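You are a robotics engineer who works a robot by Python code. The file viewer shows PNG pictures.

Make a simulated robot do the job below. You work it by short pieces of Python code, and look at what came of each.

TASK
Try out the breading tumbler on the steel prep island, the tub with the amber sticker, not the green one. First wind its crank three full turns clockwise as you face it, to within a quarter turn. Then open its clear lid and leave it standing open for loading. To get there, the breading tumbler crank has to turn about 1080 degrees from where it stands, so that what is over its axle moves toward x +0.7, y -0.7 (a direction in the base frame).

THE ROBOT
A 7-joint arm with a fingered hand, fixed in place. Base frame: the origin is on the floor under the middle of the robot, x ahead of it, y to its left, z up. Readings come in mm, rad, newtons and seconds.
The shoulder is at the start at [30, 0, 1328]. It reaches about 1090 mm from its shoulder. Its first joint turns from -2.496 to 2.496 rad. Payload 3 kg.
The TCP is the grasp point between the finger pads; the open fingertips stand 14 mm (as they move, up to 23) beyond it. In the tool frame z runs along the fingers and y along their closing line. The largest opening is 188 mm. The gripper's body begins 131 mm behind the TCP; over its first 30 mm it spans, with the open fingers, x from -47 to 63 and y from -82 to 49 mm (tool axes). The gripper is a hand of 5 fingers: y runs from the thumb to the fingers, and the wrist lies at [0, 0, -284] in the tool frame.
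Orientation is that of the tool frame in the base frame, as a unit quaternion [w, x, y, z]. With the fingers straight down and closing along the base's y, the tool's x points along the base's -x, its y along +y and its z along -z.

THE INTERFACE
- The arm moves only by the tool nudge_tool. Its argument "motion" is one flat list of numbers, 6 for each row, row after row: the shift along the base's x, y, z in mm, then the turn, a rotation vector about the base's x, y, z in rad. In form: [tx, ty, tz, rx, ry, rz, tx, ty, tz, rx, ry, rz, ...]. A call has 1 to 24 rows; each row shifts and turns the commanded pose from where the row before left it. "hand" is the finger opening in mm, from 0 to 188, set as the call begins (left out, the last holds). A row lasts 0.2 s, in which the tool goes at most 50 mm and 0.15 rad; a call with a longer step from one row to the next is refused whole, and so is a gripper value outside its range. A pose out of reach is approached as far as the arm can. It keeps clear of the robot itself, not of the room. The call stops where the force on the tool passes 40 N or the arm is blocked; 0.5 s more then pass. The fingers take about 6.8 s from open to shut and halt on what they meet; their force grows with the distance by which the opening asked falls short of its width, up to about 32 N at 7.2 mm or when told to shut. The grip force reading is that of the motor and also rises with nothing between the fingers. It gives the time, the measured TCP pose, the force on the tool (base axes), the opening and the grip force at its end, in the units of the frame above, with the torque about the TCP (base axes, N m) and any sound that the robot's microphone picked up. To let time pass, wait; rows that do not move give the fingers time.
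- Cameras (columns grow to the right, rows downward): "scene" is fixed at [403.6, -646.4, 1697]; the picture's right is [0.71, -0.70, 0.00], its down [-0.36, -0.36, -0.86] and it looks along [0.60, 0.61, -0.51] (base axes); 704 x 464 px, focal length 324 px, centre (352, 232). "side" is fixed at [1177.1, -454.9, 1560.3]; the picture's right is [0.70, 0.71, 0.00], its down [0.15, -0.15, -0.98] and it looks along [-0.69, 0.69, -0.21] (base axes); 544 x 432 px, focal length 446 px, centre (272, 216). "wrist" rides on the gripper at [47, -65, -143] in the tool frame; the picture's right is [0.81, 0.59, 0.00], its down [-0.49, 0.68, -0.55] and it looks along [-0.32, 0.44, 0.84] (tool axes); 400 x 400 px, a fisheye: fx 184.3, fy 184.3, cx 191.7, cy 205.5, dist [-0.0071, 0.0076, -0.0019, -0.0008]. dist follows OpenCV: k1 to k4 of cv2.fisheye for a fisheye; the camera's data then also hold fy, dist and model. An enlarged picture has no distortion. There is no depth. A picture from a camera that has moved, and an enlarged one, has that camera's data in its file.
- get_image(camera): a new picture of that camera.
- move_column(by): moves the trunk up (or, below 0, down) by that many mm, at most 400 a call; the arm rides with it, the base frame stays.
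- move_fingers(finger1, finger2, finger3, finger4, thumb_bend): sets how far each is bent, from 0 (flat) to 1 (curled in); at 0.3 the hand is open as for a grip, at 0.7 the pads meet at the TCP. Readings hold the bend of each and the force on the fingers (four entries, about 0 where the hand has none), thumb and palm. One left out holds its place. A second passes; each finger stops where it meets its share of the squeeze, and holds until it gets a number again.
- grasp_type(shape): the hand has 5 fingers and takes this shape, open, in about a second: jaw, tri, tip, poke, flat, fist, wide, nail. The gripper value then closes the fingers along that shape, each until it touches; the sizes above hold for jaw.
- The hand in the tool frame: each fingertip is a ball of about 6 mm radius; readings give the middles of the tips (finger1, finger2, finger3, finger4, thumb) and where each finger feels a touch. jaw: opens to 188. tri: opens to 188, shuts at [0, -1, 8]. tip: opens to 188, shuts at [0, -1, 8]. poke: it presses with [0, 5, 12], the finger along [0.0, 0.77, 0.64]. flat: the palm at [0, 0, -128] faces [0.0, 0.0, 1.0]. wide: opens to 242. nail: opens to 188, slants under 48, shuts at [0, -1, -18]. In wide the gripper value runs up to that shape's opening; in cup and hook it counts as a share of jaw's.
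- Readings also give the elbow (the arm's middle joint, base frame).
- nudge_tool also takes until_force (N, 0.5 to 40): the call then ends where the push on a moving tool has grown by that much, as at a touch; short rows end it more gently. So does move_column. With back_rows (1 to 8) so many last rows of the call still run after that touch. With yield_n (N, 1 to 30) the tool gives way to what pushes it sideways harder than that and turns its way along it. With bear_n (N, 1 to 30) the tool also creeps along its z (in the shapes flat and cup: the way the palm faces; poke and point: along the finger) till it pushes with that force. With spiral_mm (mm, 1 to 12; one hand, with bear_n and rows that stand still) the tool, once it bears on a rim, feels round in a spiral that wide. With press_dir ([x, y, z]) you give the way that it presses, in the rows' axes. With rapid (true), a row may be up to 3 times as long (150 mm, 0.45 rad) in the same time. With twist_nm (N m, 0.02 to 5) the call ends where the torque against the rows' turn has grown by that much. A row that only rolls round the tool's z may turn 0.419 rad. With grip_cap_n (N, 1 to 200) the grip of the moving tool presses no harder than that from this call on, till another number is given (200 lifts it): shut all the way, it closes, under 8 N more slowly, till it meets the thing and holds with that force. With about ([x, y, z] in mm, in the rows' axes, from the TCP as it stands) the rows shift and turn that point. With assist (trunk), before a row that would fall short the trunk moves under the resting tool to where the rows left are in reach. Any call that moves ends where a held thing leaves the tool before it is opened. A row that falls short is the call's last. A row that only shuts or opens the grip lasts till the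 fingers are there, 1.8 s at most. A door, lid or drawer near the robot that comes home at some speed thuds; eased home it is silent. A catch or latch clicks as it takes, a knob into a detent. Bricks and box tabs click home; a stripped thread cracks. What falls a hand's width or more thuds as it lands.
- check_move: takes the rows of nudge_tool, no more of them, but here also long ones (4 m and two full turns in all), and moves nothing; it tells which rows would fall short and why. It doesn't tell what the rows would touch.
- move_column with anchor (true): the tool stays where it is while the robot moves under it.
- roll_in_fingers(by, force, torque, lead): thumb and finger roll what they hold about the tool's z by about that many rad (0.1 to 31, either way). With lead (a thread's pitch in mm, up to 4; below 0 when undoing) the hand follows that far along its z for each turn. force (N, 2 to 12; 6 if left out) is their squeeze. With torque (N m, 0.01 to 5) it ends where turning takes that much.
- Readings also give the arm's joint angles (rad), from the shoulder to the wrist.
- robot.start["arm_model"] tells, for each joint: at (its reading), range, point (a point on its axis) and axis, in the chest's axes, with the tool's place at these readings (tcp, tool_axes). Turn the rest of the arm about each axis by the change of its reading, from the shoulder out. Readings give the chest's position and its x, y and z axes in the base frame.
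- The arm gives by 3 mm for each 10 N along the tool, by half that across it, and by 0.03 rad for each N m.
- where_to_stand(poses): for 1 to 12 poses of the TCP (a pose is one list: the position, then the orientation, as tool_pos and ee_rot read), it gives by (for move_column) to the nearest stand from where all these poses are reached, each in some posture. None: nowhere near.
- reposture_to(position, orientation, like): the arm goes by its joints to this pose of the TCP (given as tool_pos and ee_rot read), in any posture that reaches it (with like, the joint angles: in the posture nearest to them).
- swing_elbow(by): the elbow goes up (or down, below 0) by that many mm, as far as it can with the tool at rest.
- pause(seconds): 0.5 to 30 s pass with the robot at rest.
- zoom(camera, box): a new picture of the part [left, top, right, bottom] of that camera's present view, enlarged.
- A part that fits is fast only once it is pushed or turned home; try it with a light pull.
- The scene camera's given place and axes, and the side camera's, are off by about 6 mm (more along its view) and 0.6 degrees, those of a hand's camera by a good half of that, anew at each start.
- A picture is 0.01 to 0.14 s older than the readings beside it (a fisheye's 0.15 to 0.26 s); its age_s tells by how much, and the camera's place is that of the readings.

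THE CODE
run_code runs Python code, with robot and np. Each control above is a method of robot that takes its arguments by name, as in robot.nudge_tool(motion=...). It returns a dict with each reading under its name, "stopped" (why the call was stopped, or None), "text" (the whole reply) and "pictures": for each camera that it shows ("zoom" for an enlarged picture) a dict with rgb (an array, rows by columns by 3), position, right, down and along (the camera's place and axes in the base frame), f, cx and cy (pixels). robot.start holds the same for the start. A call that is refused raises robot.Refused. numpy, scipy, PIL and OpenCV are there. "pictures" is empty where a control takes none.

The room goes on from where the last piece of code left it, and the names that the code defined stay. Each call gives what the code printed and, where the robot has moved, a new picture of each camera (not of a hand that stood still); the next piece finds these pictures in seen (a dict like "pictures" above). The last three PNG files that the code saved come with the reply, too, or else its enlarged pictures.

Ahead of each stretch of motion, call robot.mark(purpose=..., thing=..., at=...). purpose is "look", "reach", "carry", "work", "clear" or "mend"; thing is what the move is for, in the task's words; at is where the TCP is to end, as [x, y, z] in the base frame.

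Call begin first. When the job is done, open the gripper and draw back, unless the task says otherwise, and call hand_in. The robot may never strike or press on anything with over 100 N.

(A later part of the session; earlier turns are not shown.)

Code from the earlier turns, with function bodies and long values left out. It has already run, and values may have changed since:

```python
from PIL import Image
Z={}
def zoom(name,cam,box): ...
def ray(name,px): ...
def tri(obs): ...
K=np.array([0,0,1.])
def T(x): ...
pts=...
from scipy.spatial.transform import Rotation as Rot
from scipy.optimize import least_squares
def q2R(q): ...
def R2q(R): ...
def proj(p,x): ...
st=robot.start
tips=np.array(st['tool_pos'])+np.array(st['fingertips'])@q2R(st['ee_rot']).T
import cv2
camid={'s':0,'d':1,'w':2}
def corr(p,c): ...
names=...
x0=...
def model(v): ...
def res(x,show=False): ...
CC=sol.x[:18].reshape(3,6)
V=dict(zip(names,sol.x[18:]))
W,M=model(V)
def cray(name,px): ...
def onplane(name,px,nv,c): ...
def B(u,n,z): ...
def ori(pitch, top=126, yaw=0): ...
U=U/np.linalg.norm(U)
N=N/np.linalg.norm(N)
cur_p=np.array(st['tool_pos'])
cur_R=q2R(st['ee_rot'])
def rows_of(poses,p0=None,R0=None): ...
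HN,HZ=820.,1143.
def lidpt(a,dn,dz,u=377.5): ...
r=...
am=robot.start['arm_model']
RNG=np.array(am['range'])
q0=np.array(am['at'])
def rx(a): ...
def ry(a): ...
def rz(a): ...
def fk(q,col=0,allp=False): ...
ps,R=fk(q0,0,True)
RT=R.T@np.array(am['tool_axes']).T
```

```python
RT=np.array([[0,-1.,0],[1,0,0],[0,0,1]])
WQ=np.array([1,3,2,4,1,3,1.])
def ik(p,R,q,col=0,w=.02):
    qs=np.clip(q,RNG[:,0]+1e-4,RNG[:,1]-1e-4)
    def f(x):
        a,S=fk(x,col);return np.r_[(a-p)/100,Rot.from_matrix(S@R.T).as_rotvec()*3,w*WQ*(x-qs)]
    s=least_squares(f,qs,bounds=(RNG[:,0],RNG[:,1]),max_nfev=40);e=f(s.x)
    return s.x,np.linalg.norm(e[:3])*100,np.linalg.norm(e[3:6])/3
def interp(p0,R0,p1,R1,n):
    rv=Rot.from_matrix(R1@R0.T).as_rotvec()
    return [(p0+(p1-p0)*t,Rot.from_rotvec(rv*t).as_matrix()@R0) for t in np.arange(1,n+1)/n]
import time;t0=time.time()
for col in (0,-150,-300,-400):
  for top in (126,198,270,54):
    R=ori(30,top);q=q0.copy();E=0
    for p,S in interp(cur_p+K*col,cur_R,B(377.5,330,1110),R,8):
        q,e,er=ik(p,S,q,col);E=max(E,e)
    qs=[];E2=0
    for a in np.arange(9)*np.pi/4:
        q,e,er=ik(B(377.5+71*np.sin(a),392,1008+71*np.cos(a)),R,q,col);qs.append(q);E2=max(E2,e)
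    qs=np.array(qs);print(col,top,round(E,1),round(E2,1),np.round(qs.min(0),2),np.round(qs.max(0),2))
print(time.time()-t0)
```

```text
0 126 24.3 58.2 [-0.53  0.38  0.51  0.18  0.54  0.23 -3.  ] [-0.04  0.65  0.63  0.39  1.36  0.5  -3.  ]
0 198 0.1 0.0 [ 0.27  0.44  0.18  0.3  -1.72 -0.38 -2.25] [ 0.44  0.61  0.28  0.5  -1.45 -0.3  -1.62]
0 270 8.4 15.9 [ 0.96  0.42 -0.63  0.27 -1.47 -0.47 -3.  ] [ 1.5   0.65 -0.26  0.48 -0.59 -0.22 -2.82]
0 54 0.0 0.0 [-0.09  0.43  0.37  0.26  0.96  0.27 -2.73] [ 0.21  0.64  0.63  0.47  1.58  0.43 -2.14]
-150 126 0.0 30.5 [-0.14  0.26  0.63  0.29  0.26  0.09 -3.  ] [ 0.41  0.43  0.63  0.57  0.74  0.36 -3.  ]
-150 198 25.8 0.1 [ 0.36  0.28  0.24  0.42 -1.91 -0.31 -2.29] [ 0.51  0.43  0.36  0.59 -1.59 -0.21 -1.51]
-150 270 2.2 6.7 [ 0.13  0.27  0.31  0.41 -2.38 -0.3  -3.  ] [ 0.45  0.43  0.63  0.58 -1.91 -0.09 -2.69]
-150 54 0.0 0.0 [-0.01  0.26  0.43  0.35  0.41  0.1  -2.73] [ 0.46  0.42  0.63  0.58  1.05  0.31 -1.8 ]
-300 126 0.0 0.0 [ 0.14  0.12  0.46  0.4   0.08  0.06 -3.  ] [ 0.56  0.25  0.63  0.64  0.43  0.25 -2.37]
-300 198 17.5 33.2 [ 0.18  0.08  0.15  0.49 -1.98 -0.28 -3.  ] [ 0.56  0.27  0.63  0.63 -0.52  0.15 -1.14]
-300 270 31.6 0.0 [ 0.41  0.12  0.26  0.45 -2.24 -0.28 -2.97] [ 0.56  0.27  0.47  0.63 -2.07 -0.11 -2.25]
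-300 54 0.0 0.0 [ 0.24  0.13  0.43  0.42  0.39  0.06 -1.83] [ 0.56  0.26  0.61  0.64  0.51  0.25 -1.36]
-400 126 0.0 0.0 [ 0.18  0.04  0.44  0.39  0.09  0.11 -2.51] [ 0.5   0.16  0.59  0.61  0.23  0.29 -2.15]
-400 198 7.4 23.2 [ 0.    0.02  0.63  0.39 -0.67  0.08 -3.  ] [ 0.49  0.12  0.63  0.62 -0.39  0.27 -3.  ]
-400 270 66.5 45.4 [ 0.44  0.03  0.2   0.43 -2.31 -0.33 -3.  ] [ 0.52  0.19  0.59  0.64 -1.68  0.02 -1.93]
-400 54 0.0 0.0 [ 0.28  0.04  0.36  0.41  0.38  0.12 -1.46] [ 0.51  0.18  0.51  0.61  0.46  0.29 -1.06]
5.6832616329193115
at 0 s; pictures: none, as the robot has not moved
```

```python
AX=np.array([377.5,1002.7]);RC=70.3
for top,pitch in ((54,37),(54,33),(-18,37)):
    R=ori(pitch,top)
    poses=[(B(377.5,325,1084),R)]+[(B(AX[0]+RC*np.sin(a),398,AX[1]+7.2+RC*np.cos(a)),R) for a in np.arange(17)*np.pi/4]
    poses+=[(B(377.5,330,1090),R),(B(377.5,330,1160),ori(25,top)),(B(377.5,490,1115),ori(25,top)),(B(377.5,570,1300),ori(25,top)),(B(377.5,680,1380),ori(25,top)),(B(377.5,840,1380),ori(5,top))]
    r=robot.check_move(motion=rows_of(poses));print(top,pitch,r['text'])
    q=q0.copy()
    for p,S in interp(cur_p,cur_R,*poses[0],8)+poses[1:9]+poses[-6:]:
        q,e,er=ik(p,S,q,0)
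        if pitch==37 and top==54:
            ps,_=fk(q,0,True);print(T(p),np.round(q,2),round(e,1),'elbow',T(ps[9]))
```

```text
54 37 every row is in reach
fingertips at the last pose, as now bent (base frame): [[800.0, 401.0, 1409.0], [872.0, 338.0, 1479.0], [935.0, 266.0, 1410.0], [902.0, 286.0, 1298.0], [819.0, 369.0, 1298.0]]
[ 372.   294.2 1468.6] [ 0.12  0.14  0.07  0.24  0.    0.58 -1.58] 0.0 elbow [ 227.7  141.7 1802.8]
[ 372.8  298.6 1413.7] [ 0.17  0.14  0.11  0.31  0.05  0.5  -1.51] 0.0 elbow [ 249.1  119.5 1782.2]
[ 373.6  303.  1358.8] [ 0.23  0.14  0.16  0.37  0.09  0.41 -1.47] 0.0 elbow [ 273.4   97.1 1753.7]
[ 374.4  307.4 1303.8] [ 0.3   0.16  0.21  0.42  0.14  0.33 -1.48] 0.0 elbow [ 299.9   73.  1715.8]
[ 375.1  311.8 1248.8] [ 0.35  0.2   0.29  0.45  0.19  0.26 -1.55] 0.0 elbow [ 326.1   45.7 1665.9]
[ 375.9  316.2 1193.9] [ 0.38  0.25  0.39  0.48  0.24  0.2  -1.66] 0.0 elbow [ 345.7   14.8 1601.9]
[ 376.7  320.6 1139. ] [ 0.36  0.31  0.53  0.48  0.31  0.17 -1.84] 0.0 elbow [ 349.3  -13.2 1527.3]
[ 377.5  325.  1084. ] [ 0.28  0.38  0.63  0.45  0.62  0.19 -2.17] 0.0 elbow [ 344.2  -17.3 1459.2]
[ 377.5  398.  1080.2] [ 0.02  0.39  0.63  0.43  0.89  0.2  -2.23] 0.0 elbow [ 348.4   60.1 1458.1]
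[ 427.2  398.  1059.6] [-0.01  0.45  0.53  0.35  1.02  0.28 -2.09] 0.0 elbow [ 370.6   96.6 1444.5]
[ 447.8  398.  1009.9] [-0.01  0.53  0.45  0.3   1.23  0.34 -2.07] 0.0 elbow [ 379.9  124.4 1396.3]
[427.2 398.  960.2] [-0.04  0.58  0.42  0.29  1.4   0.36 -2.16] 0.0 elbow [ 369.7  139.  1350.9]
[377.5 398.  939.6] [-0.13  0.59  0.46  0.32  1.5   0.36 -2.34] 0.0 elbow [ 348.3  146.  1336.4]
[327.8 398.  960.2] [-0.18  0.55  0.56  0.39  1.44  0.33 -2.54] 0.0 elbow [ 332.6  130.1 1358.4]
[ 307.2  398.  1009.9] [-0.04  0.47  0.62  0.46  1.32  0.24 -2.73] 0.0 elbow [ 332.7   80.4 1396.4]
[ 327.8  398.  1059.6] [ 0.12  0.41  0.59  0.49  1.25  0.18 -2.68] 0.0 elbow [ 343.3   53.1 1435.8]
[ 377.5  330.  1090. ] [ 0.42  0.39  0.45  0.48  1.01  0.2  -2.4 ] 0.0 elbow [ 365.7   -4.3 1471.4]
[ 377.5  330.  1160. ] [ 0.56  0.38  0.44  0.49  0.9   0.27 -2.37] 0.0 elbow [ 358.3  -46.6 1480.6]
[ 377.5  490.  1115. ] [ 0.    0.44  0.44  0.42  1.43  0.31 -2.41] 0.0 elbow [ 361.3  136.  1445.3]
[ 377.5  570.  1300. ] [-0.03  0.27  0.34  0.45  1.45  0.22 -2.04] 0.0 elbow [ 327.2  165.4 1597.7]
[ 377.5  680.  1380. ] [-0.17  0.28  0.19  0.35  1.43  0.21 -1.5 ] 0.0 elbow [ 285.8  255.7 1640.1]
[ 377.5  840.  1380. ] [-0.31  0.48  0.12  0.15  1.94  0.26 -1.56] 0.0 elbow [ 272.   368.4 1495.9]
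54 33 every row is in reach
fingertips at the last pose, as now bent (base frame): [[800.0, 401.0, 1409.0], [872.0, 338.0, 1479.0], [935.0, 267.0, 1410.0], [902.0, 286.0, 1298.0], [819.0, 369.0, 1298.0]]
-18 37 every row is in reach
fingertips at the last pose, as now bent (base frame): [[872.0, 338.0, 1478.0], [935.0, 267.0, 1410.0], [902.0, 285.0, 1298.0], [819.0, 369.0, 1298.0], [800.0, 401.0, 1410.0]]
at 0 s; pictures: scene, wrist, side
```

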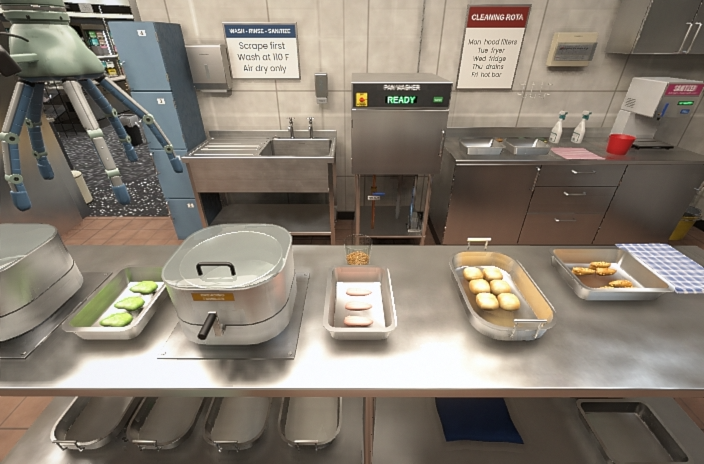

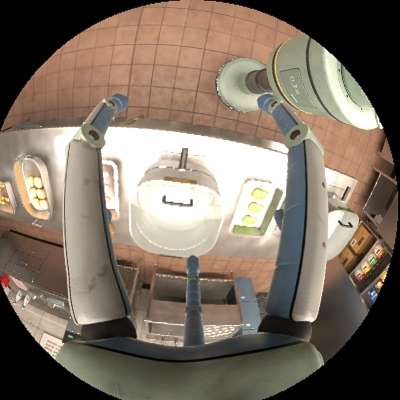

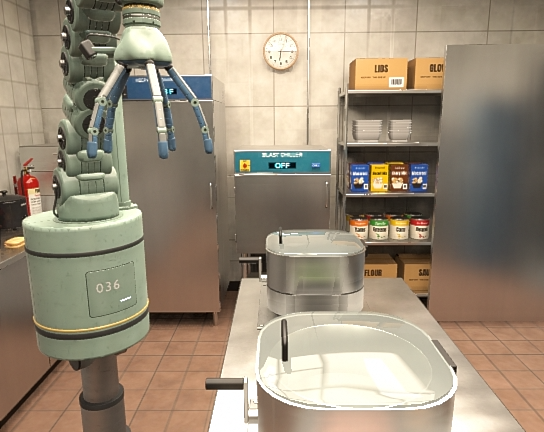

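```python
LOG=[]
def show(r):
    p=np.array(r['tool_pos']);R=q2R(r['ee_rot'])
    print('t',r['time'],'stop',r['stopped'],'pos',T(p),'cmd',T(cur_p),'rerr',np.round(Rot.from_matrix(R@cur_R.T).as_rotvec(),3),'F(u,n,z)',T(np.array(r['force'])),'tq',r['ft_torque'],'w',r['grip_width'],'ff',r['finger_force'])
    print('  bend',r['bend'],'forces',r['finger forces'],'q',r['joint angles'],'trunk',r['trunk travel left (down, up)'])
def tipsT(r): return np.array([T(x) for x in np.array(r['tool_pos'])+np.array(r['fingertips'])@q2R(r['ee_rot']).T])
def go(poses,**kw):
    global cur_p,cur_R,last
    r=robot.nudge_tool(motion=rows_of(poses),**kw);cur_p,cur_R=poses[-1];last=r;LOG.append({k:v for k,v in r.items() if k!='pictures'})
    if r['stopped']: cur_p=np.array(r['tool_pos']);cur_R=q2R(r['ee_rot']);print(r['text'])
    show(r);return r
def ease(p1,R1,n,via=None):
    rv=Rot.from_matrix(R1@cur_R.T).as_rotvec();out=[]
    for t in np.arange(1,n+1)/n:
        s=t*t*(3-2*t)
        p=cur_p+(p1-cur_p)*s if via is None else (1-s)**2*cur_p+2*s*(1-s)*via+s*s*p1
        out.append((p,Rot.from_rotvec(rv*s).as_matrix()@cur_R))
    return out
RG=ori(36,54);pg=B(377.5,325,1083)
path=ease(pg,RG,24)
print(robot.check_move(motion=rows_of(path))['text'])
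robot.mark(purpose='reach',thing='breading tumbler crank',at=[float(x) for x in B(377.5,398,1080)])
r=go(path,hand=64);print(r['text']);print(tipsT(r))
zoom('d6','side',[130,320,270,432]);zoom('w6','wrist',[110,110,290,290]);
```

```text
every row is in reach
fingertips at the last pose, as now bent (base frame): [[446.0, 47.0, 1103.0], [542.0, 9.0, 1159.0], [580.0, -88.0, 1103.0], [508.0, -108.0, 1013.0], [425.0, -25.0, 1013.0]]
t 5.3 stop None pos [ 377.2  325.1 1081.7] cmd [ 377.5  325.  1083. ] rerr [0.001 0.002 0.003] F(u,n,z) [-0.1  0.3 -0.1] tq [0.01, 0.0, 0.0] w 63.6 ff 0.0
  bend [0.57, 0.57, 0.57, 0.57, 0.57] forces [0.1, 0.0, 0.1, 0.0, 0.0, 0.1] q [0.269, 0.387, 0.639, 0.449, 0.618, 0.202, -2.189] trunk [-436.0, 54.0]
time: 5.3
tool_pos: [496.6, -36.8, 1081.7]
ee_rot: [0.034, 0.578, 0.678, 0.452]
force: [0.1, 0.3, -0.1]
ft_torque: [0.01, 0.0, 0.0]
grip_width: 63.6
finger_force: 0.0
shape: jaw
bend: [0.57, 0.57, 0.57, 0.57, 0.57]
finger forces: [0.1, 0.0, 0.1, 0.0, 0.0, 0.1]
fingertips: [[36.2, -12.1, 9.0], [21.8, 31.4, 7.0], [-22.5, 31.3, 7.0], [-35.9, -12.4, 7.7], [-0.2, -37.7, 8.5]]
joint angles: [0.269, 0.387, 0.639, 0.449, 0.618, 0.202, -2.189]
elbow: [231.0, -259.3, 1453.2]
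joints allow a turn about the tool's z of: [5.585, -0.698]
trunk travel left (down, up): [-436.0, 54.0]
chest position: [0.0, 0.1, 1413.4]
chest axes: [[1.0, 0.0, 0.0001], [0.0, 1.0, 0.0], [-0.0001, 0.0, 1.0]]
[[ 340.7  339.1 1085.8]
 [ 378.   353.3 1108.5]
 [ 413.7  338.  1087.3]
 [ 398.9  313.1 1052. ]
 [ 355.1  313.9 1052. ]]
d6 (432, 544, 3) {'position': array([1177.1, -454.9, 1560.3]), 'right': array([0.7038, 0.7104, 0.    ]), 'down': array([ 0.1484, -0.147 , -0.9779]), 'along': array([-0.6947,  0.6882, -0.2089]), 'f': 1719.1, 'cx': 549.7, 'cy': -401.1, 'age_s': 0.076}
w6 (400, 400, 3) {'position': array([ 350. ,  -77.3, 1147.9]), 'right': array([0.178 , 0.611 , 0.7714]), 'down': array([ 0.3612, -0.7697,  0.5263]), 'along': array([ 0.9153,  0.185 , -0.3577]), 'f': 334.2, 'cx': 177.6, 'cy': 214.6, 'age_s': 0.223}
at 5 s; pictures: scene, wrist, side, d6.png, w6.png
```

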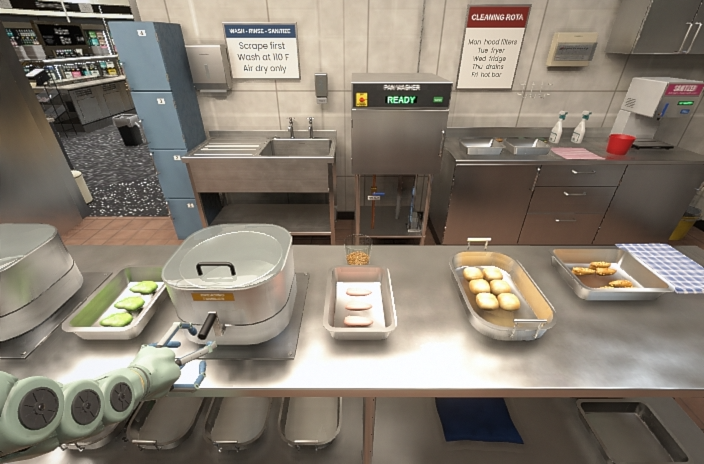

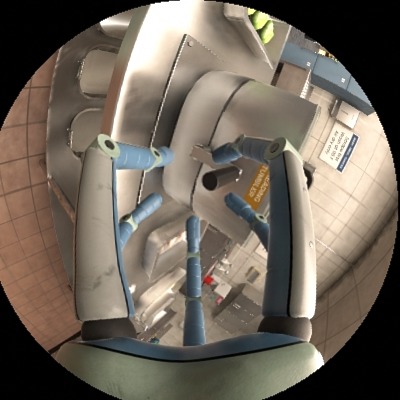

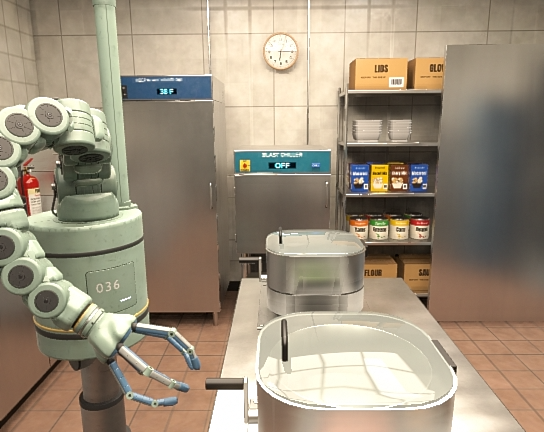

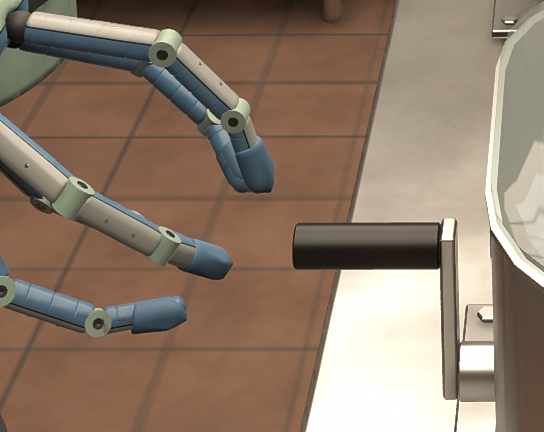

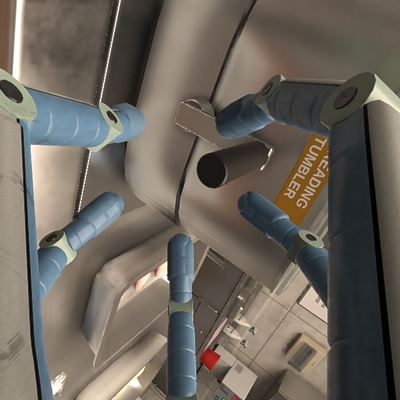

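```python
zoom('w7','wrist',[170,130,250,210]);zoom('s7','scene',[150,305,250,395]);
tp=np.array(last['tool_pos'])+np.array(last['fingertips'])@q2R(last['ee_rot']).T
def overlay(n,P3,useC=True):
    p=corr(Z[n],CC[camid[n[0]]]) if useC else Z[n];im=Z[n]['rgb'].copy()
    for t in P3:
        q=proj(p,t)
        if abs(q).max()<3000: cv2.circle(im,(int(round(q[0])),int(round(q[1]))),3,(255,0,0),-1)
    Image.fromarray(im).save(n+'o.png')
ks=['knob end','arm top fl','arm top fr','arm bot fl','arm bot fr']
for k in ks: print(k,proj(Z['w7'],M[k]))
for px in [(18,28),(163,54),(233,121),(259,181)]:
    x=onplane('d6',px,U,377.5+(8 if px[0]<250 else 0));xt=q2R(last['ee_rot']).T@(x-last['tool_pos']);print(T(x),'rad',xt@[np.cos(np.radians(54)),np.sin(np.radians(54)),0],'z',xt[2])
overlay('w7',[M[k] for k in ks]+list(tp),False);overlay('d6',list(tp));overlay('s7',list(tp))
```

```text
w7 (400, 400, 3) {'position': array([ 350. ,  -77.3, 1147.9]), 'right': array([0.178 , 0.611 , 0.7714]), 'down': array([ 0.3612, -0.7697,  0.5263]), 'along': array([ 0.9153,  0.185 , -0.3577]), 'f': 839.5, 'cx': 106.1, 'cy': 378.4, 'age_s': 0.223}
s7 (464, 704, 3) {'position': array([ 403.6, -646.4, 1697. ]), 'right': array([ 0.7094, -0.7048,  0.    ]), 'down': array([-0.3618, -0.3641, -0.8582]), 'along': array([ 0.6049,  0.6088, -0.5133]), 'f': 1669.5, 'cx': 1135.6, 'cy': -376.4, 'age_s': 0.084}
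knob end [189.4169 251.739 ]
arm top fl [339.8526 198.6935]
arm top fr [314.482  250.0839]
arm bot fl [113.4366  81.2416]
arm bot fr [ 97.8301 130.7818]
[ 385.5  245.8 1193.3] rad 43.515700389005524 z -129.8347067105239
[ 385.5  315.1 1180. ] rad 73.53577515761113 z -66.03928671206761
[ 385.5  347.5 1144.9] rad 64.25208290319179 z -19.177584343917808
[ 377.5  357.4 1108.2] rad 40.41260412416666 z 10.474298422345345
at 5 s; pictures: w7o.png, d6o.png, s7o.png
```

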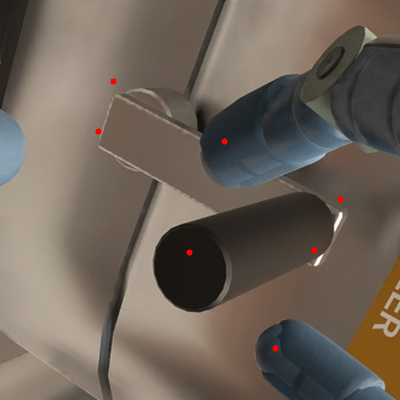

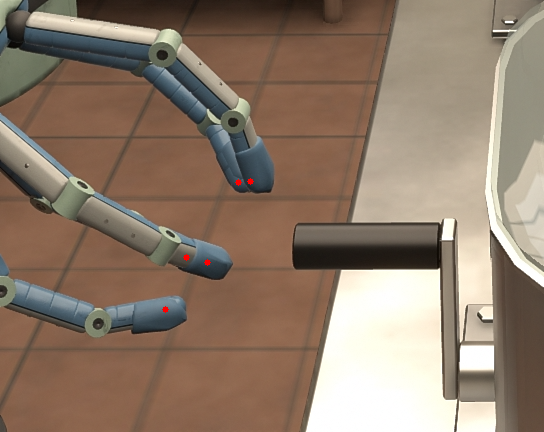

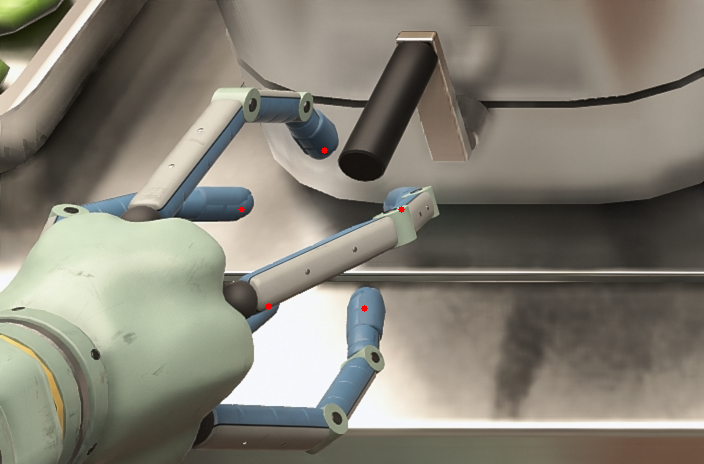

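```python
def corr(p,c,w=False):
    if w:
        A=np.c_[p['right'],p['down'],p['along']];c=np.r_[A@c[:3],A@c[3:6]]
    R=Rot.from_rotvec(c[3:6]).as_matrix(); q=dict(p); q['position']=p['position']+c[:3]
    for k in('right','down','along'): q[k]=R@p[k]
    return q
for k,px in {'knob end':(190,268),'arm bot fl':(114,94),'arm bot fr':(100,146),'arm top fl':(338,212),'arm top fr':(313,265)}.items(): pts[k]=[o for o in pts[k] if o[0]!='w7']+[('w7',px)]
R1=q2R(last['ee_rot']);az=np.radians([-18,54,126,198,270])
rad=np.c_[np.cos(az),np.sin(az),0*az]
FT={}
for i in range(5):
    FT['t%d'%i]=(tips[i],q2R(st['ee_rot'])@(rad[i]*np.sin(.15)+K*np.cos(.15)),q2R(st['ee_rot'])@(rad[i]*np.cos(.15)-K*np.sin(.15)))
    FT['tb%d'%i]=(tp[i],R1@(rad[i]*np.sin(-.68)+K*np.cos(.68)),R1@(rad[i]*np.cos(.68)+K*np.sin(.68)))
pts['tb0']=[('d6',(244,183))];pts['tb1']=[('d6',(261,181)),('s7',(325,149))];pts['tb2']=[('d6',(220,264))];pts['tb3']=[('d6',(175,310)),('s7',(366,298))];pts['tb4']=[('s7',(244,204))]
pts['tb0']=[('d6',(244,183))];pts['tb4']=[]
pts['tb0']=[('d6',(244,183)),('s7',(244,204))]
def res(x,show=False):
    v=dict(zip(names,x[18:-2]));W,M=model(v);r=[]
    for k,(a,d,e) in FT.items():M[k]=a+d*x[-2]+e*x[-1]
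    for k,obs in pts.items():
        for n,px in obs:
            c=x[6*camid[n[0]]:][:6];p=corr(Z[n],c,n[0]=='w')
            e=(proj(p,M[k])-px)/p['f']*((M[k]-p['position'])@p['along'])
            s=1.5 if k[0]=='t' else (2 if k=='bar mid' else (1.2 if n[1]=='1' else .7))
            if show and (abs(e).max()>1): print(k,n,np.round(e,1))
            r+=list(e/s)
    for i,s in enumerate([1,1,.55]):
        r+=list(x[6*i:6*i+3]/(4*s))+list(x[6*i+3:6*i+6]/(.007*s))
    r+=[v['zax']-987,v['rax']-14,x[-2]/5,x[-1]/3]
    return np.array(r)
sol=least_squares(res,np.r_[np.zeros(18),[x0[k] for k in names],0,0],x_scale='jac')
res(sol.x,True);cov=np.linalg.inv(sol.jac.T@sol.jac);sd=np.sqrt(np.diag(cov))
CC=sol.x[:18].reshape(3,6);print(CC,sol.x[-2:]);V=dict(zip(names,sol.x[18:]))
print({k:(round(V[k],3),round(s,2)) for k,s in zip(names,sd[18:])});W,M=model(V)
def cray(name,px):
    p=corr(Z[name],CC[camid[name[0]]],name[0]=='w'); d=p['along']+p['right']*(px[0]-p['cx'])/p['f']+p['down']*(px[1]-p['cy'])/p['f']
    return p['position'],d/np.linalg.norm(d)
for px in [(350,291),(350,384),(180,106),(180,179),(378,338)]: print(px,T(onplane('d2',px,U,V['u0'])))
print(T(M['knob end']),T(M['bar mid']))
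```

```text
plate FL s1 [-1.2  0.5]
plate FR w1 [1.5 0.5]
t1 s5 [-1.  0.]
t2 d5 [0.9 1.3]
tb0 d6 [1.  0.5]
tb1 d6 [-1.1  0.9]
tb1 s7 [-0.5 -1.5]
tb2 d6 [-1.9 -0.7]
tb3 s7 [-1.   1.3]
[[ 1.295  -3.0673  0.8744 -0.0001 -0.0001 -0.003 ]
 [-5.924   3.1072  1.5077 -0.0019  0.0075  0.0054]
 [-1.9132 -1.4329  1.334   0.0012  0.0006  0.0037]] [1.7367 0.6625]
{'u0': (np.float64(380.149), np.float64(0.61)), 'n0': (np.float64(471.038), np.float64(0.82)), 'yaw': (np.float64(0.002), np.float64(0.0)), 'nk': (np.float64(-99.352), np.float64(0.73)), 'zk': (np.float64(1073.795), np.float64(0.85)), 'na': (np.float64(-26.359), np.float64(0.63)), 'ta': (np.float64(6.056), np.float64(0.51)), 'wa': (np.float64(9.002), np.float64(0.2)), 'zt': (np.float64(1082.77), np.float64(0.72)), 'zb': (np.float64(994.576), np.float64(0.83)), 'hw': (np.float64(45.03), np.float64(0.35)), 'nh': (np.float64(49.971), np.float64(0.68)), 'zl': (np.float64(1148.269), np.float64(0.83)), 'zh': (np.float64(1184.11), np.float64(1.61)), 'gw': (np.float64(49.564), np.float64(0.43)), 'ng': (np.float64(354.247), np.float64(1.25)), 'zg': (np.float64(1139.232), np.float64(1.26)), 'sw': (np.float64(54.92), np.float64(0.28)), 'sz1': (np.float64(1126.995), np.float64(1.02)), 'sz0': (np.float64(1099.564), np.float64(1.05)), 'pw': (np.float64(199.167), np.float64(0.76)), 'np': (np.float64(-28.788), np.float64(0.93)), 'zp': (np.float64(906.12), np.float64(1.44)), 'lean': (np.float64(0.018), np.float64(0.31)), 'zax': (np.float64(987.0), np.float64(1.0)), 'rax': (np.float64(14.0), np.float64(1.0))}
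(350, 291) [ 380.1  460.6 1020.6]
(350, 384) [380.1 460.1 986.6]
(180, 106) [ 380.1  407.6 1086.6]
(180, 179) [ 380.1  406.8 1060.8]
(378, 338) [ 380.1  469.4 1003.5]
[ 380.3  371.7 1073.8] [ 380.1  521.  1184.1]
at 5 s; pictures: none, as the robot has not moved
```

```python
AX=np.array([380.2,1003.6]);RC=70.2;RG=ori(40,54);NG=401.;DZ=5.6
def crank(a): return B(AX[0]+RC*np.sin(a),NG,AX[1]+DZ+RC*np.cos(a))
robot.mark(purpose='reach',thing='breading tumbler crank',at=[float(x) for x in crank(0)])
r=go(ease(crank(0),RG,7),hand=54);print(tipsT(r))
if not r['stopped'] and np.linalg.norm(r['force'])<4:
    r=go([(cur_p,cur_R)],hand=0,grip_cap_n=14);print(r['text']);print(tipsT(r))
zoom('d8','side',[160,335,280,432]);zoom('w8','wrist',[130,130,260,260]);zoom('s8','scene',[160,290,260,380]);
```

```text
t 7.1 stop None pos [ 379.6  399.2 1078.9] cmd [ 380.2  401.  1079.4] rerr [ 0.003  0.001 -0.001] F(u,n,z) [-1.2 -0.1 -0.1] tq [0.05, -0.01, 0.03] w 53.3 ff 0.1
  bend [0.59, 0.59, 0.59, 0.59, 0.59] forces [0.0, 0.0, 0.1, 0.0, 0.0, 0.1] q [0.124, 0.386, 0.501, 0.454, 1.145, 0.182, -2.346] trunk [-436.0, 54.0]
[[ 348.7  412.3 1081.4]
 [ 379.7  425.  1099.7]
 [ 410.6  411.7 1082.9]
 [ 399.4  388.  1052.6]
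 [ 360.4  388.7 1053.8]]
t 9.3 stop None pos [ 380.4  400.6 1078.4] cmd [ 380.2  401.  1079.4] rerr [ 0.008 -0.006 -0.001] F(u,n,z) [-0.1 -0.4  0.1] tq [0.18, -0.12, -0.08] w 20.9 ff 14.1
  bend [0.67, 0.64, 0.66, 0.66, 0.66] forces [9.4, 10.4, 9.7, 9.6, 11.9, 0.0] q [0.122, 0.387, 0.506, 0.454, 1.143, 0.185, -2.353] trunk [-436.0, 54.0]
time: 9.3
tool_pos: [552.2, 14.3, 1078.4]
ee_rot: [0.033, 0.588, 0.687, 0.426]
force: [-0.4, -0.2, 0.1]
mean force: [-0.04, 0.13, 0.28]
ft_torque: [0.18, -0.12, -0.08]
grip_width: 20.9
finger_force: 14.1
shape: jaw
bend: [0.67, 0.64, 0.66, 0.66, 0.66]
finger forces: [9.4, 10.4, 9.7, 9.6, 11.9, 0.0]
fingertips: [[14.4, -3.8, 7.1], [12.6, 16.6, 6.9], [-9.1, 11.8, 7.2], [-15.6, -5.2, 8.6], [-0.5, -15.9, 7.3]]
touch: [[10.8, -2.0, 6.6], [10.7, 15.4, 13.0], [-5.7, 10.1, 7.0], [-12.3, -5.0, 5.9], [-1.2, -15.0, 1.4]]
joint angles: [0.122, 0.387, 0.506, 0.454, 1.143, 0.185, -2.353]
elbow: [309.3, -204.3, 1468.5]
joints allow a turn about the tool's z of: [5.411, -0.873]
trunk travel left (down, up): [-436.0, 54.0]
chest position: [0.3, 0.7, 1411.7]
chest axes: [[1.0, 0.0, 0.0], [0.0, 1.0, 0.0], [0.0, 0.0, 1.0]]
[[ 366.5  409.5 1078.1]
 [ 380.   419.1 1090.1]
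 [ 394.7  408.8 1077. ]
 [ 389.9  398.7 1062.6]
 [ 371.4  397.9 1063.6]]
d8 (432, 544, 3) {'position': array([1177.1, -454.9, 1560.3]), 'right': array([0.7038, 0.7104, 0.    ]), 'down': array([ 0.1484, -0.147 , -0.9779]), 'along': array([-0.6947,  0.6882, -0.2089]), 'f': 1985.0, 'cx': 503.6, 'cy': -530.0, 'age_s': 0.108}
w8 (400, 400, 3) {'position': array([ 406.2,  -19.6, 1150.6]), 'right': array([0.2122, 0.6445, 0.7345]), 'down': array([ 0.3823, -0.7465,  0.5445]), 'along': array([ 0.8993,  0.1652, -0.4049]), 'f': 509.7, 'cx': 188.7, 'cy': 234.8, 'age_s': 0.222}
s8 (464, 704, 3) {'position': array([ 403.6, -646.4, 1697. ]), 'right': array([ 0.7094, -0.7048,  0.    ]), 'down': array([-0.3618, -0.3641, -0.8582]), 'along': array([ 0.6049,  0.6088, -0.5133]), 'f': 1669.5, 'cx': 1084.1, 'cy': -299.0, 'age_s': 0.116}
at 9 s; pictures: scene, wrist, side, d8.png, w8.png, s8.png
```

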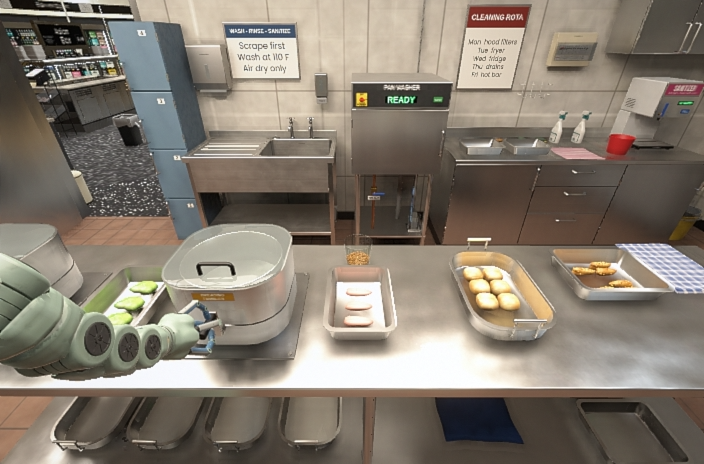

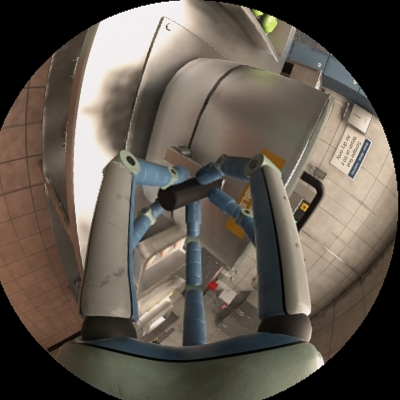

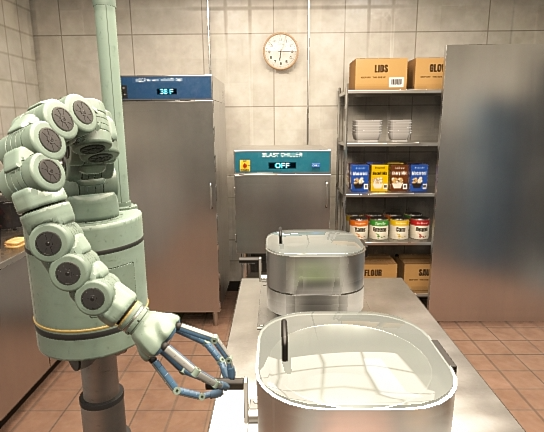

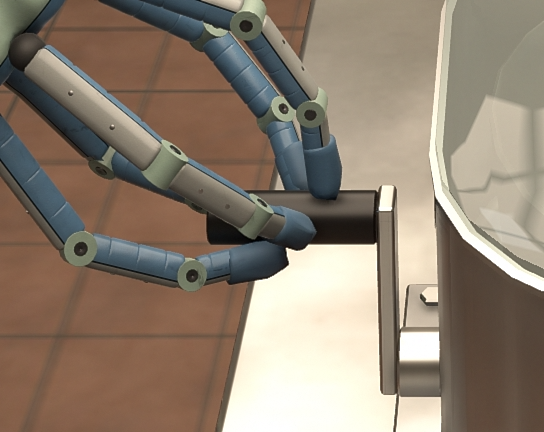

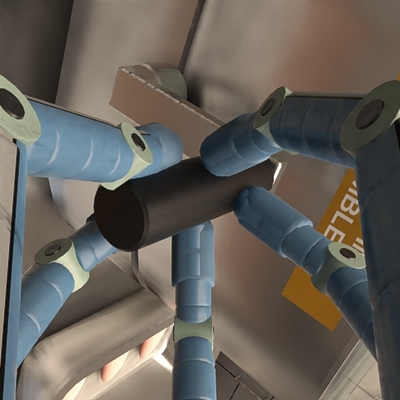

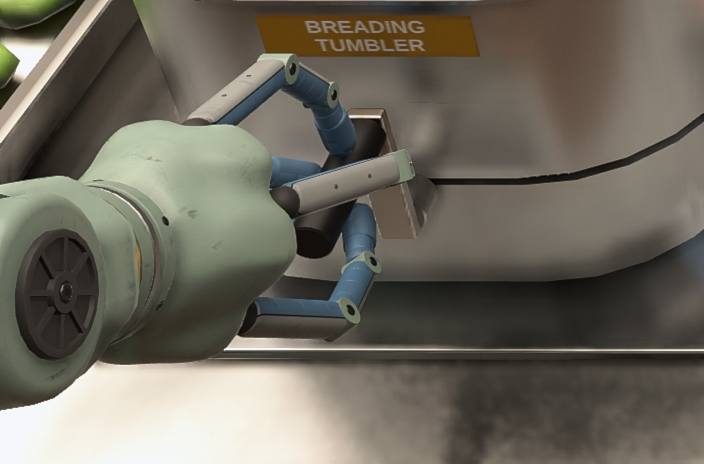

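```python
robot.mark(purpose='work',thing='breading tumbler crank',at=[float(x) for x in crank(0)])
ANG=0
def wind(steps):
    global ANG
    a=ANG+np.cumsum(steps);r=go([(crank(np.radians(x)),RG) for x in a])
    p=T(np.array(r['tool_pos']));am=np.degrees(np.arctan2(p[0]-AX[0],p[2]-DZ-AX[1]));F=T(np.array(r['force']))
    if not r['stopped']: ANG=a[-1]
    s,c=np.sin(np.radians(am)),np.cos(np.radians(am))
    print('ANG',ANG,'meas',round(am%360,1),'Frad',round(F[0]*s+F[2]*c,1),'Ftan',round(F[0]*c-F[2]*s,1));print(tipsT(r));
    print([l for l in r['text'].split('\n') if 'sound' in l or 'heard' in l or 'short' in l]);return r
r=wind([4,8]+[10]*12+[8])
zoom('d9','side',[140,335,280,432]);zoom('w9','wrist',[130,130,260,260]);zoom('s9','scene',[170,295,270,385]);
```

```text
t 12.8 stop None pos [428.6 398.1 956. ] cmd [425.3 401.  955.4] rerr [ 0.025 -0.015 -0.015] F(u,n,z) [ 6.6 -1.8  0.7] tq [0.8, -0.37, -0.27] w 19.5 ff 13.5
  bend [0.69, 0.61, 0.65, 0.68, 0.68] forces [9.3, 29.6, 18.4, 16.6, 5.8, 0.1] q [-0.037, 0.574, 0.412, 0.295, 1.405, 0.346, -2.164] trunk [-436.0, 54.0]
ANG 140 meas 137.7 Frad 3.9 Ftan -5.4
[[418.6 405.3 955.8]
 [429.7 421.6 974.2]
 [445.9 408.5 954.9]
 [435.4 397.8 944.7]
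 [425.3 398.4 949.9]]
[]
d9 (432, 544, 3) {'position': array([1177.1, -454.9, 1560.3]), 'right': array([0.7038, 0.7104, 0.    ]), 'down': array([ 0.1484, -0.147 , -0.9779]), 'along': array([-0.6947,  0.6882, -0.2089]), 'f': 1731.8, 'cx': 512.9, 'cy': -407.3, 'age_s': 0.062}
w9 (400, 400, 3) {'position': array([ 439.8,  -55.9, 1027.3]), 'right': array([0.2121, 0.6273, 0.7493]), 'down': array([ 0.3663, -0.7619,  0.5342]), 'along': array([ 0.906 ,  0.1613, -0.3913]), 'f': 509.7, 'cx': 188.7, 'cy': 234.8, 'age_s': 0.243}
s9 (464, 704, 3) {'position': array([ 403.6, -646.4, 1697. ]), 'right': array([ 0.7094, -0.7048,  0.    ]), 'down': array([-0.3618, -0.3641, -0.8582]), 'along': array([ 0.6049,  0.6088, -0.5133]), 'f': 1669.5, 'cx': 1032.5, 'cy': -324.8, 'age_s': 0.071}
at 13 s; pictures: scene, wrist, side, d9.png, w9.png, s9.png
```

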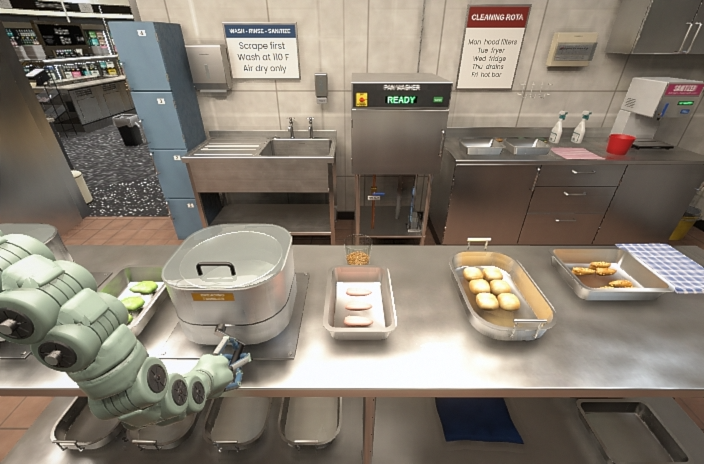

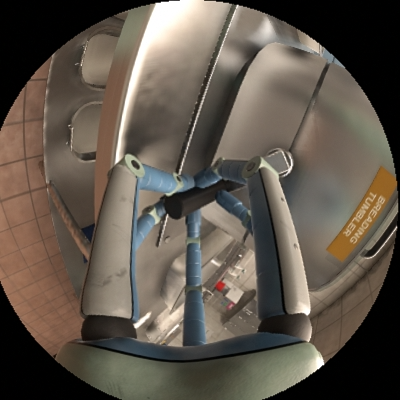

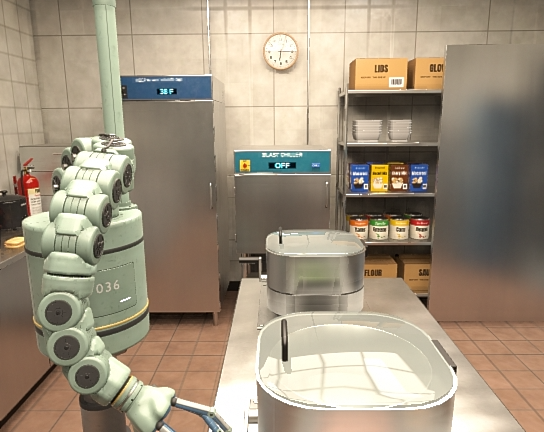

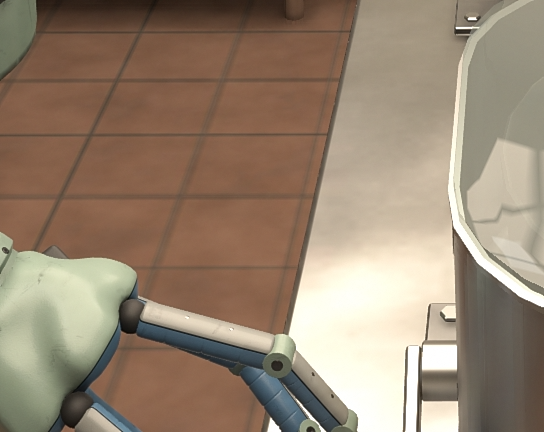

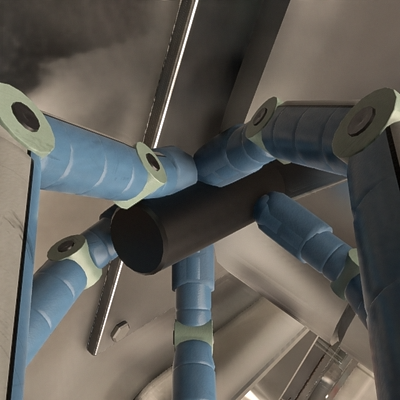

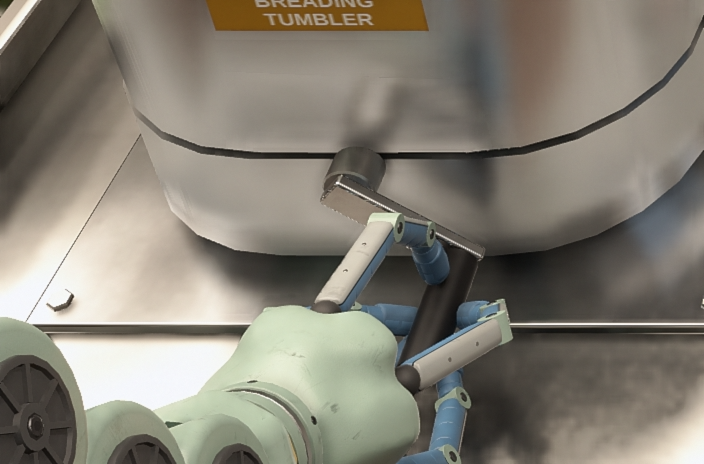

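```python
def wind(steps,**kw):
    global ANG
    a=ANG+np.cumsum(steps);r=go([(crank(np.radians(x)),RG) for x in a],**kw)
    p=T(np.array(r['tool_pos']));am=np.degrees(np.arctan2(p[0]-AX[0],p[2]-DZ-AX[1]));F=T(np.array(r['force']))
    if not r['stopped']: ANG=a[-1]
    s,c=np.sin(np.radians(am)),np.cos(np.radians(am))
    print('ANG',ANG,'meas',round(am%360,1),'Frad',round(F[0]*s+F[2]*c,1),'Ftan',round(F[0]*c-F[2]*s,1));print(tipsT(r));
    print([l for l in r['text'].split('\n') if 'sound' in l or 'heard' in l or 'short' in l or 'touch' in l]);return r
DZ=6.6
r=wind([4,8,11]+[12]*15+[10,7],hand=28)
zoom('d9','side',[160,335,280,432]);zoom('w9','wrist',[130,130,260,260]);zoom('s9','scene',[160,290,260,380]);
```

```text
t 17.4 stop None pos [ 374.1  399.2 1070.5] cmd [ 380.2  401.  1080.4] rerr [ 0.01   0.016 -0.   ] F(u,n,z) [ -6.2  -1.8 -24.1] tq [0.46, 0.18, -0.11] w 24.1 ff 0.0
  bend [0.67, 0.66, 0.6, 0.69, 0.66] forces [0.0, 6.2, 11.4, 20.1, 0.1, 0.0] q [0.255, 0.401, 0.335, 0.471, 1.44, 0.215, -2.473] trunk [-436.0, 54.0]
ANG 360 meas 354.2 Frad -23.4 Ftan -8.6
[[ 359.3  407.  1070.2]
 [ 374.4  413.9 1078.1]
 [ 401.5  413.2 1069.4]
 [ 379.4  398.1 1060.6]
 [ 368.6  396.6 1061.8]]
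['touch: [-, [5.8, 14.9, 9.6], [-14.3, 23.1, 10.2], [-17.9, -3.3, -6.2], -]']
d9 (432, 544, 3) {'position': array([1177.1, -454.9, 1560.3]), 'right': array([0.7038, 0.7104, 0.    ]), 'down': array([ 0.1484, -0.147 , -0.9779]), 'along': array([-0.6947,  0.6882, -0.2089]), 'f': 1985.0, 'cx': 503.6, 'cy': -530.0, 'age_s': 0.085}
w9 (400, 400, 3) {'position': array([ 403.9,  -18.1, 1146.4]), 'right': array([0.2255, 0.6418, 0.733 ]), 'down': array([ 0.393 , -0.7484,  0.5344]), 'along': array([ 0.8915,  0.1675, -0.4209]), 'f': 509.7, 'cx': 188.7, 'cy': 234.8, 'age_s': 0.233}
s9 (464, 704, 3) {'position': array([ 403.6, -646.4, 1697. ]), 'right': array([ 0.7094, -0.7048,  0.    ]), 'down': array([-0.3618, -0.3641, -0.8582]), 'along': array([ 0.6049,  0.6088, -0.5133]), 'f': 1669.5, 'cx': 1084.1, 'cy': -299.0, 'age_s': 0.093}
at 17 s; pictures: scene, wrist, side, d9.png, w9.png, s9.png
```

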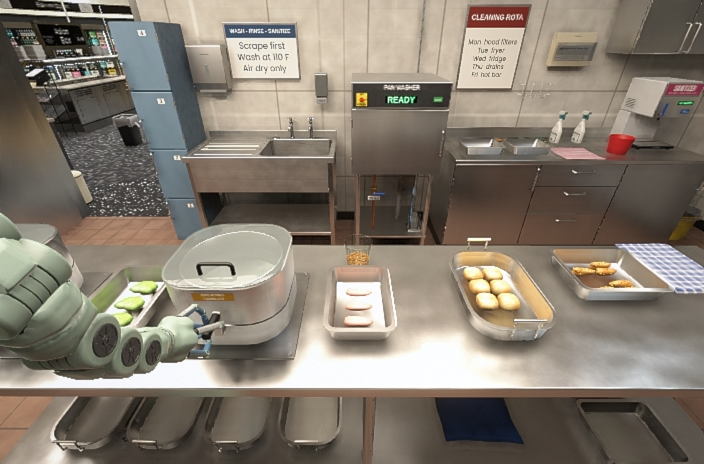

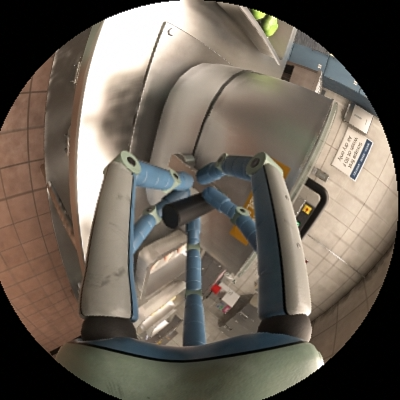

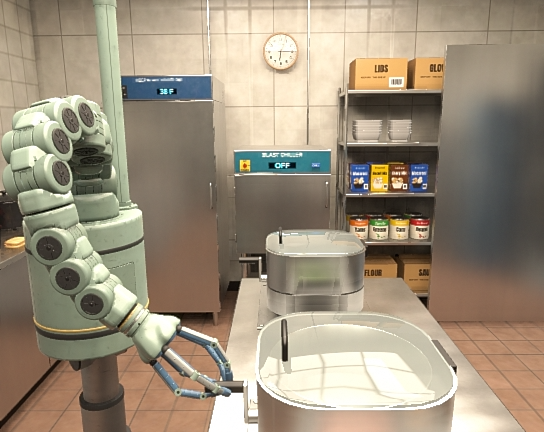

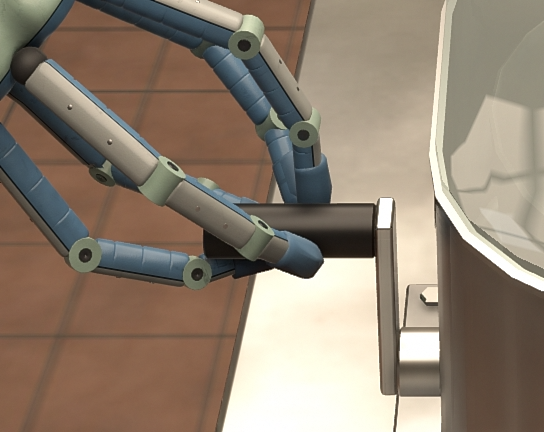

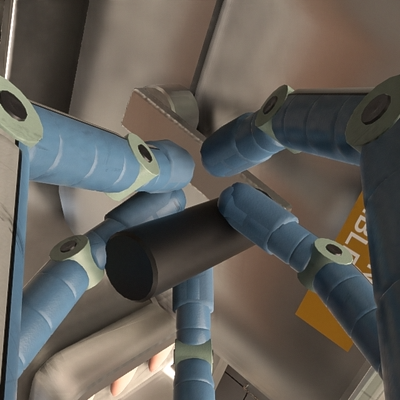

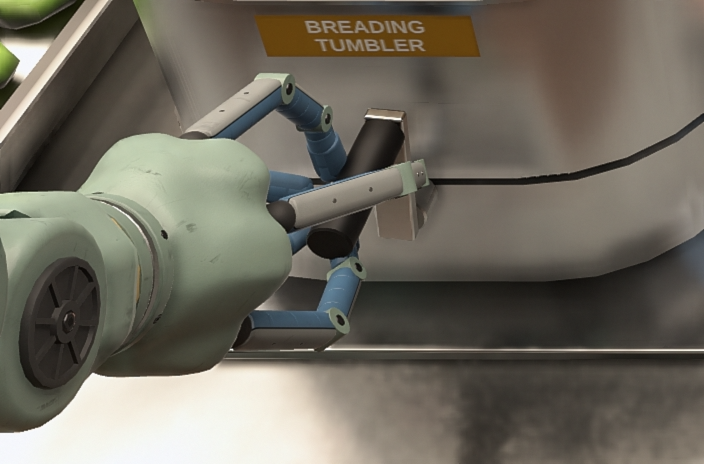

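```python
print(last['text'])
zoom('s10','scene',[190,300,240,345])
for px in [(365,118),(401,120)]:
    x=T(onplane('s9',px,N,V['n0']+V['na']));print(x,np.degrees(np.arctan2(x[0]-AX[0],x[2]-AX[1])))
x=T(onplane('s9',(329,243),N,V['n0']+V['nk']));print(x,np.degrees(np.arctan2(x[0]-AX[0],x[2]-AX[1])))
x=T(onplane('w9',(130,266),N,V['n0']+V['nk']));print(x,np.degrees(np.arctan2(x[0]-AX[0],x[2]-AX[1])))
```

```text
time: 17.4
tool_pos: [546.8, 17.8, 1070.5]
ee_rot: [0.025, 0.592, 0.687, 0.42]
force: [-5.6, 3.1, -24.1]
ft_torque: [0.46, 0.18, -0.11]
grip_width: 24.1
finger_force: 0.0
shape: jaw
bend: [0.67, 0.66, 0.6, 0.69, 0.66]
finger forces: [0.0, 6.2, 11.4, 20.1, 0.1, 0.0]
fingertips: [[14.6, -5.0, 6.3], [8.8, 12.5, 6.3], [-17.2, 23.1, 11.1], [-9.3, -3.4, 5.5], [-0.7, -9.9, 3.7]]
touch: [-, [5.8, 14.9, 9.6], [-14.3, 23.1, 10.2], [-17.9, -3.3, -6.2], -]
joint angles: [0.255, 0.401, 0.335, 0.471, 1.44, 0.215, -2.473]
elbow: [331.5, -201.3, 1467.6]
joints allow a turn about the tool's z of: [5.411, -0.873]
trunk travel left (down, up): [-436.0, 54.0]
chest position: [1.4, -0.7, 1412.4]
chest axes: [[1.0, 0.0, -0.0006], [0.0, 1.0, -0.0003], [0.0006, 0.0003, 1.0]]
s10 (464, 704, 3) {'position': array([ 403.6, -646.4, 1697. ]), 'right': array([ 0.7094, -0.7048,  0.    ]), 'down': array([-0.3618, -0.3641, -0.8582]), 'along': array([ 0.6049,  0.6088, -0.5133]), 'f': 3339.0, 'cx': 1764.6, 'cy': -701.2, 'age_s': 0.093}
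[ 381.1  444.7 1082.1] 0.6568655077493659
[ 399.   444.7 1080.8] 13.6864567298103
[ 389.3  371.7 1074.1] 7.354958043877916
[ 386.8  371.7 1073.3] 5.40929633520523
at 17 s; pictures: s10.png
```

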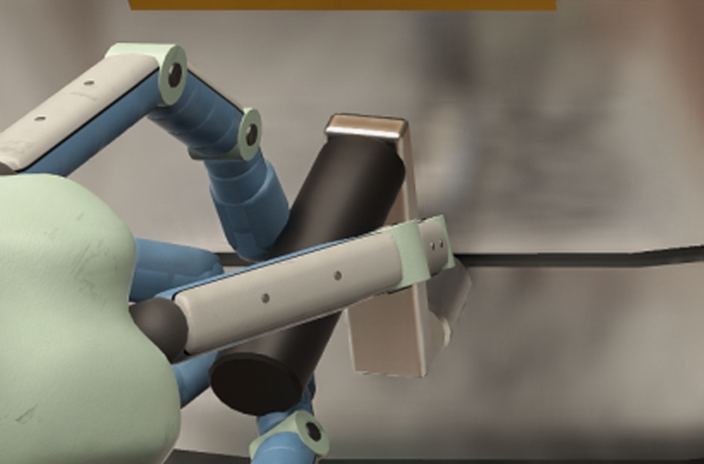

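```python
robot.mark(purpose='mend',thing='breading tumbler crank',at=[float(x) for x in crank(np.radians(367))])
r=wind([0,1,2,2,2],hand=50);print(r['fingertips'])
zoom('w9','wrist',[130,130,260,260]);zoom('s10','scene',[190,300,240,345]);
```

```text
t 20.5 stop None pos [ 386.9  398.8 1079.4] cmd [ 388.8  401.  1079.9] rerr [-0.     0.004  0.004] F(u,n,z) [-1.6  0.4 -2.1] tq [0.02, -0.06, -0.05] w 50.6 ff 0.1
  bend [0.59, 0.59, 0.6, 0.6, 0.59] forces [0.1, 0.0, 0.0, 0.0, 2.1, 0.0] q [0.264, 0.396, 0.321, 0.464, 1.424, 0.216, -2.433] trunk [-436.0, 54.0]
ANG 367 meas 5.5 Frad -2.2 Ftan -1.4
[[ 357.   410.5 1082.4]
 [ 386.4  424.8 1100.3]
 [ 416.3  411.  1082. ]
 [ 404.3  387.3 1055.7]
 [ 368.2  388.5 1054.6]]
['touch: [-, -, -, -, [-1.8, -36.1, -14.0]]']
[[30.0, -9.6, 7.1], [19.7, 26.2, 6.4], [-18.0, 25.2, 7.5], [-29.1, -10.4, 6.4], [0.1, -31.7, 8.2]]
w9 (400, 400, 3) {'position': array([ 412.3,  -25.6, 1152.7]), 'right': array([0.213 , 0.6505, 0.729 ]), 'down': array([ 0.3884, -0.741 ,  0.5479]), 'along': array([ 0.8965,  0.1665, -0.4105]), 'f': 509.7, 'cx': 188.7, 'cy': 234.8, 'age_s': 0.23}
s10 (464, 704, 3) {'position': array([ 403.6, -646.4, 1697. ]), 'right': array([ 0.7094, -0.7048,  0.    ]), 'down': array([-0.3618, -0.3641, -0.8582]), 'along': array([ 0.6049,  0.6088, -0.5133]), 'f': 3339.0, 'cx': 1764.6, 'cy': -701.2, 'age_s': 0.091}
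at 21 s; pictures: scene, wrist, side, w9.png, s10.png
```

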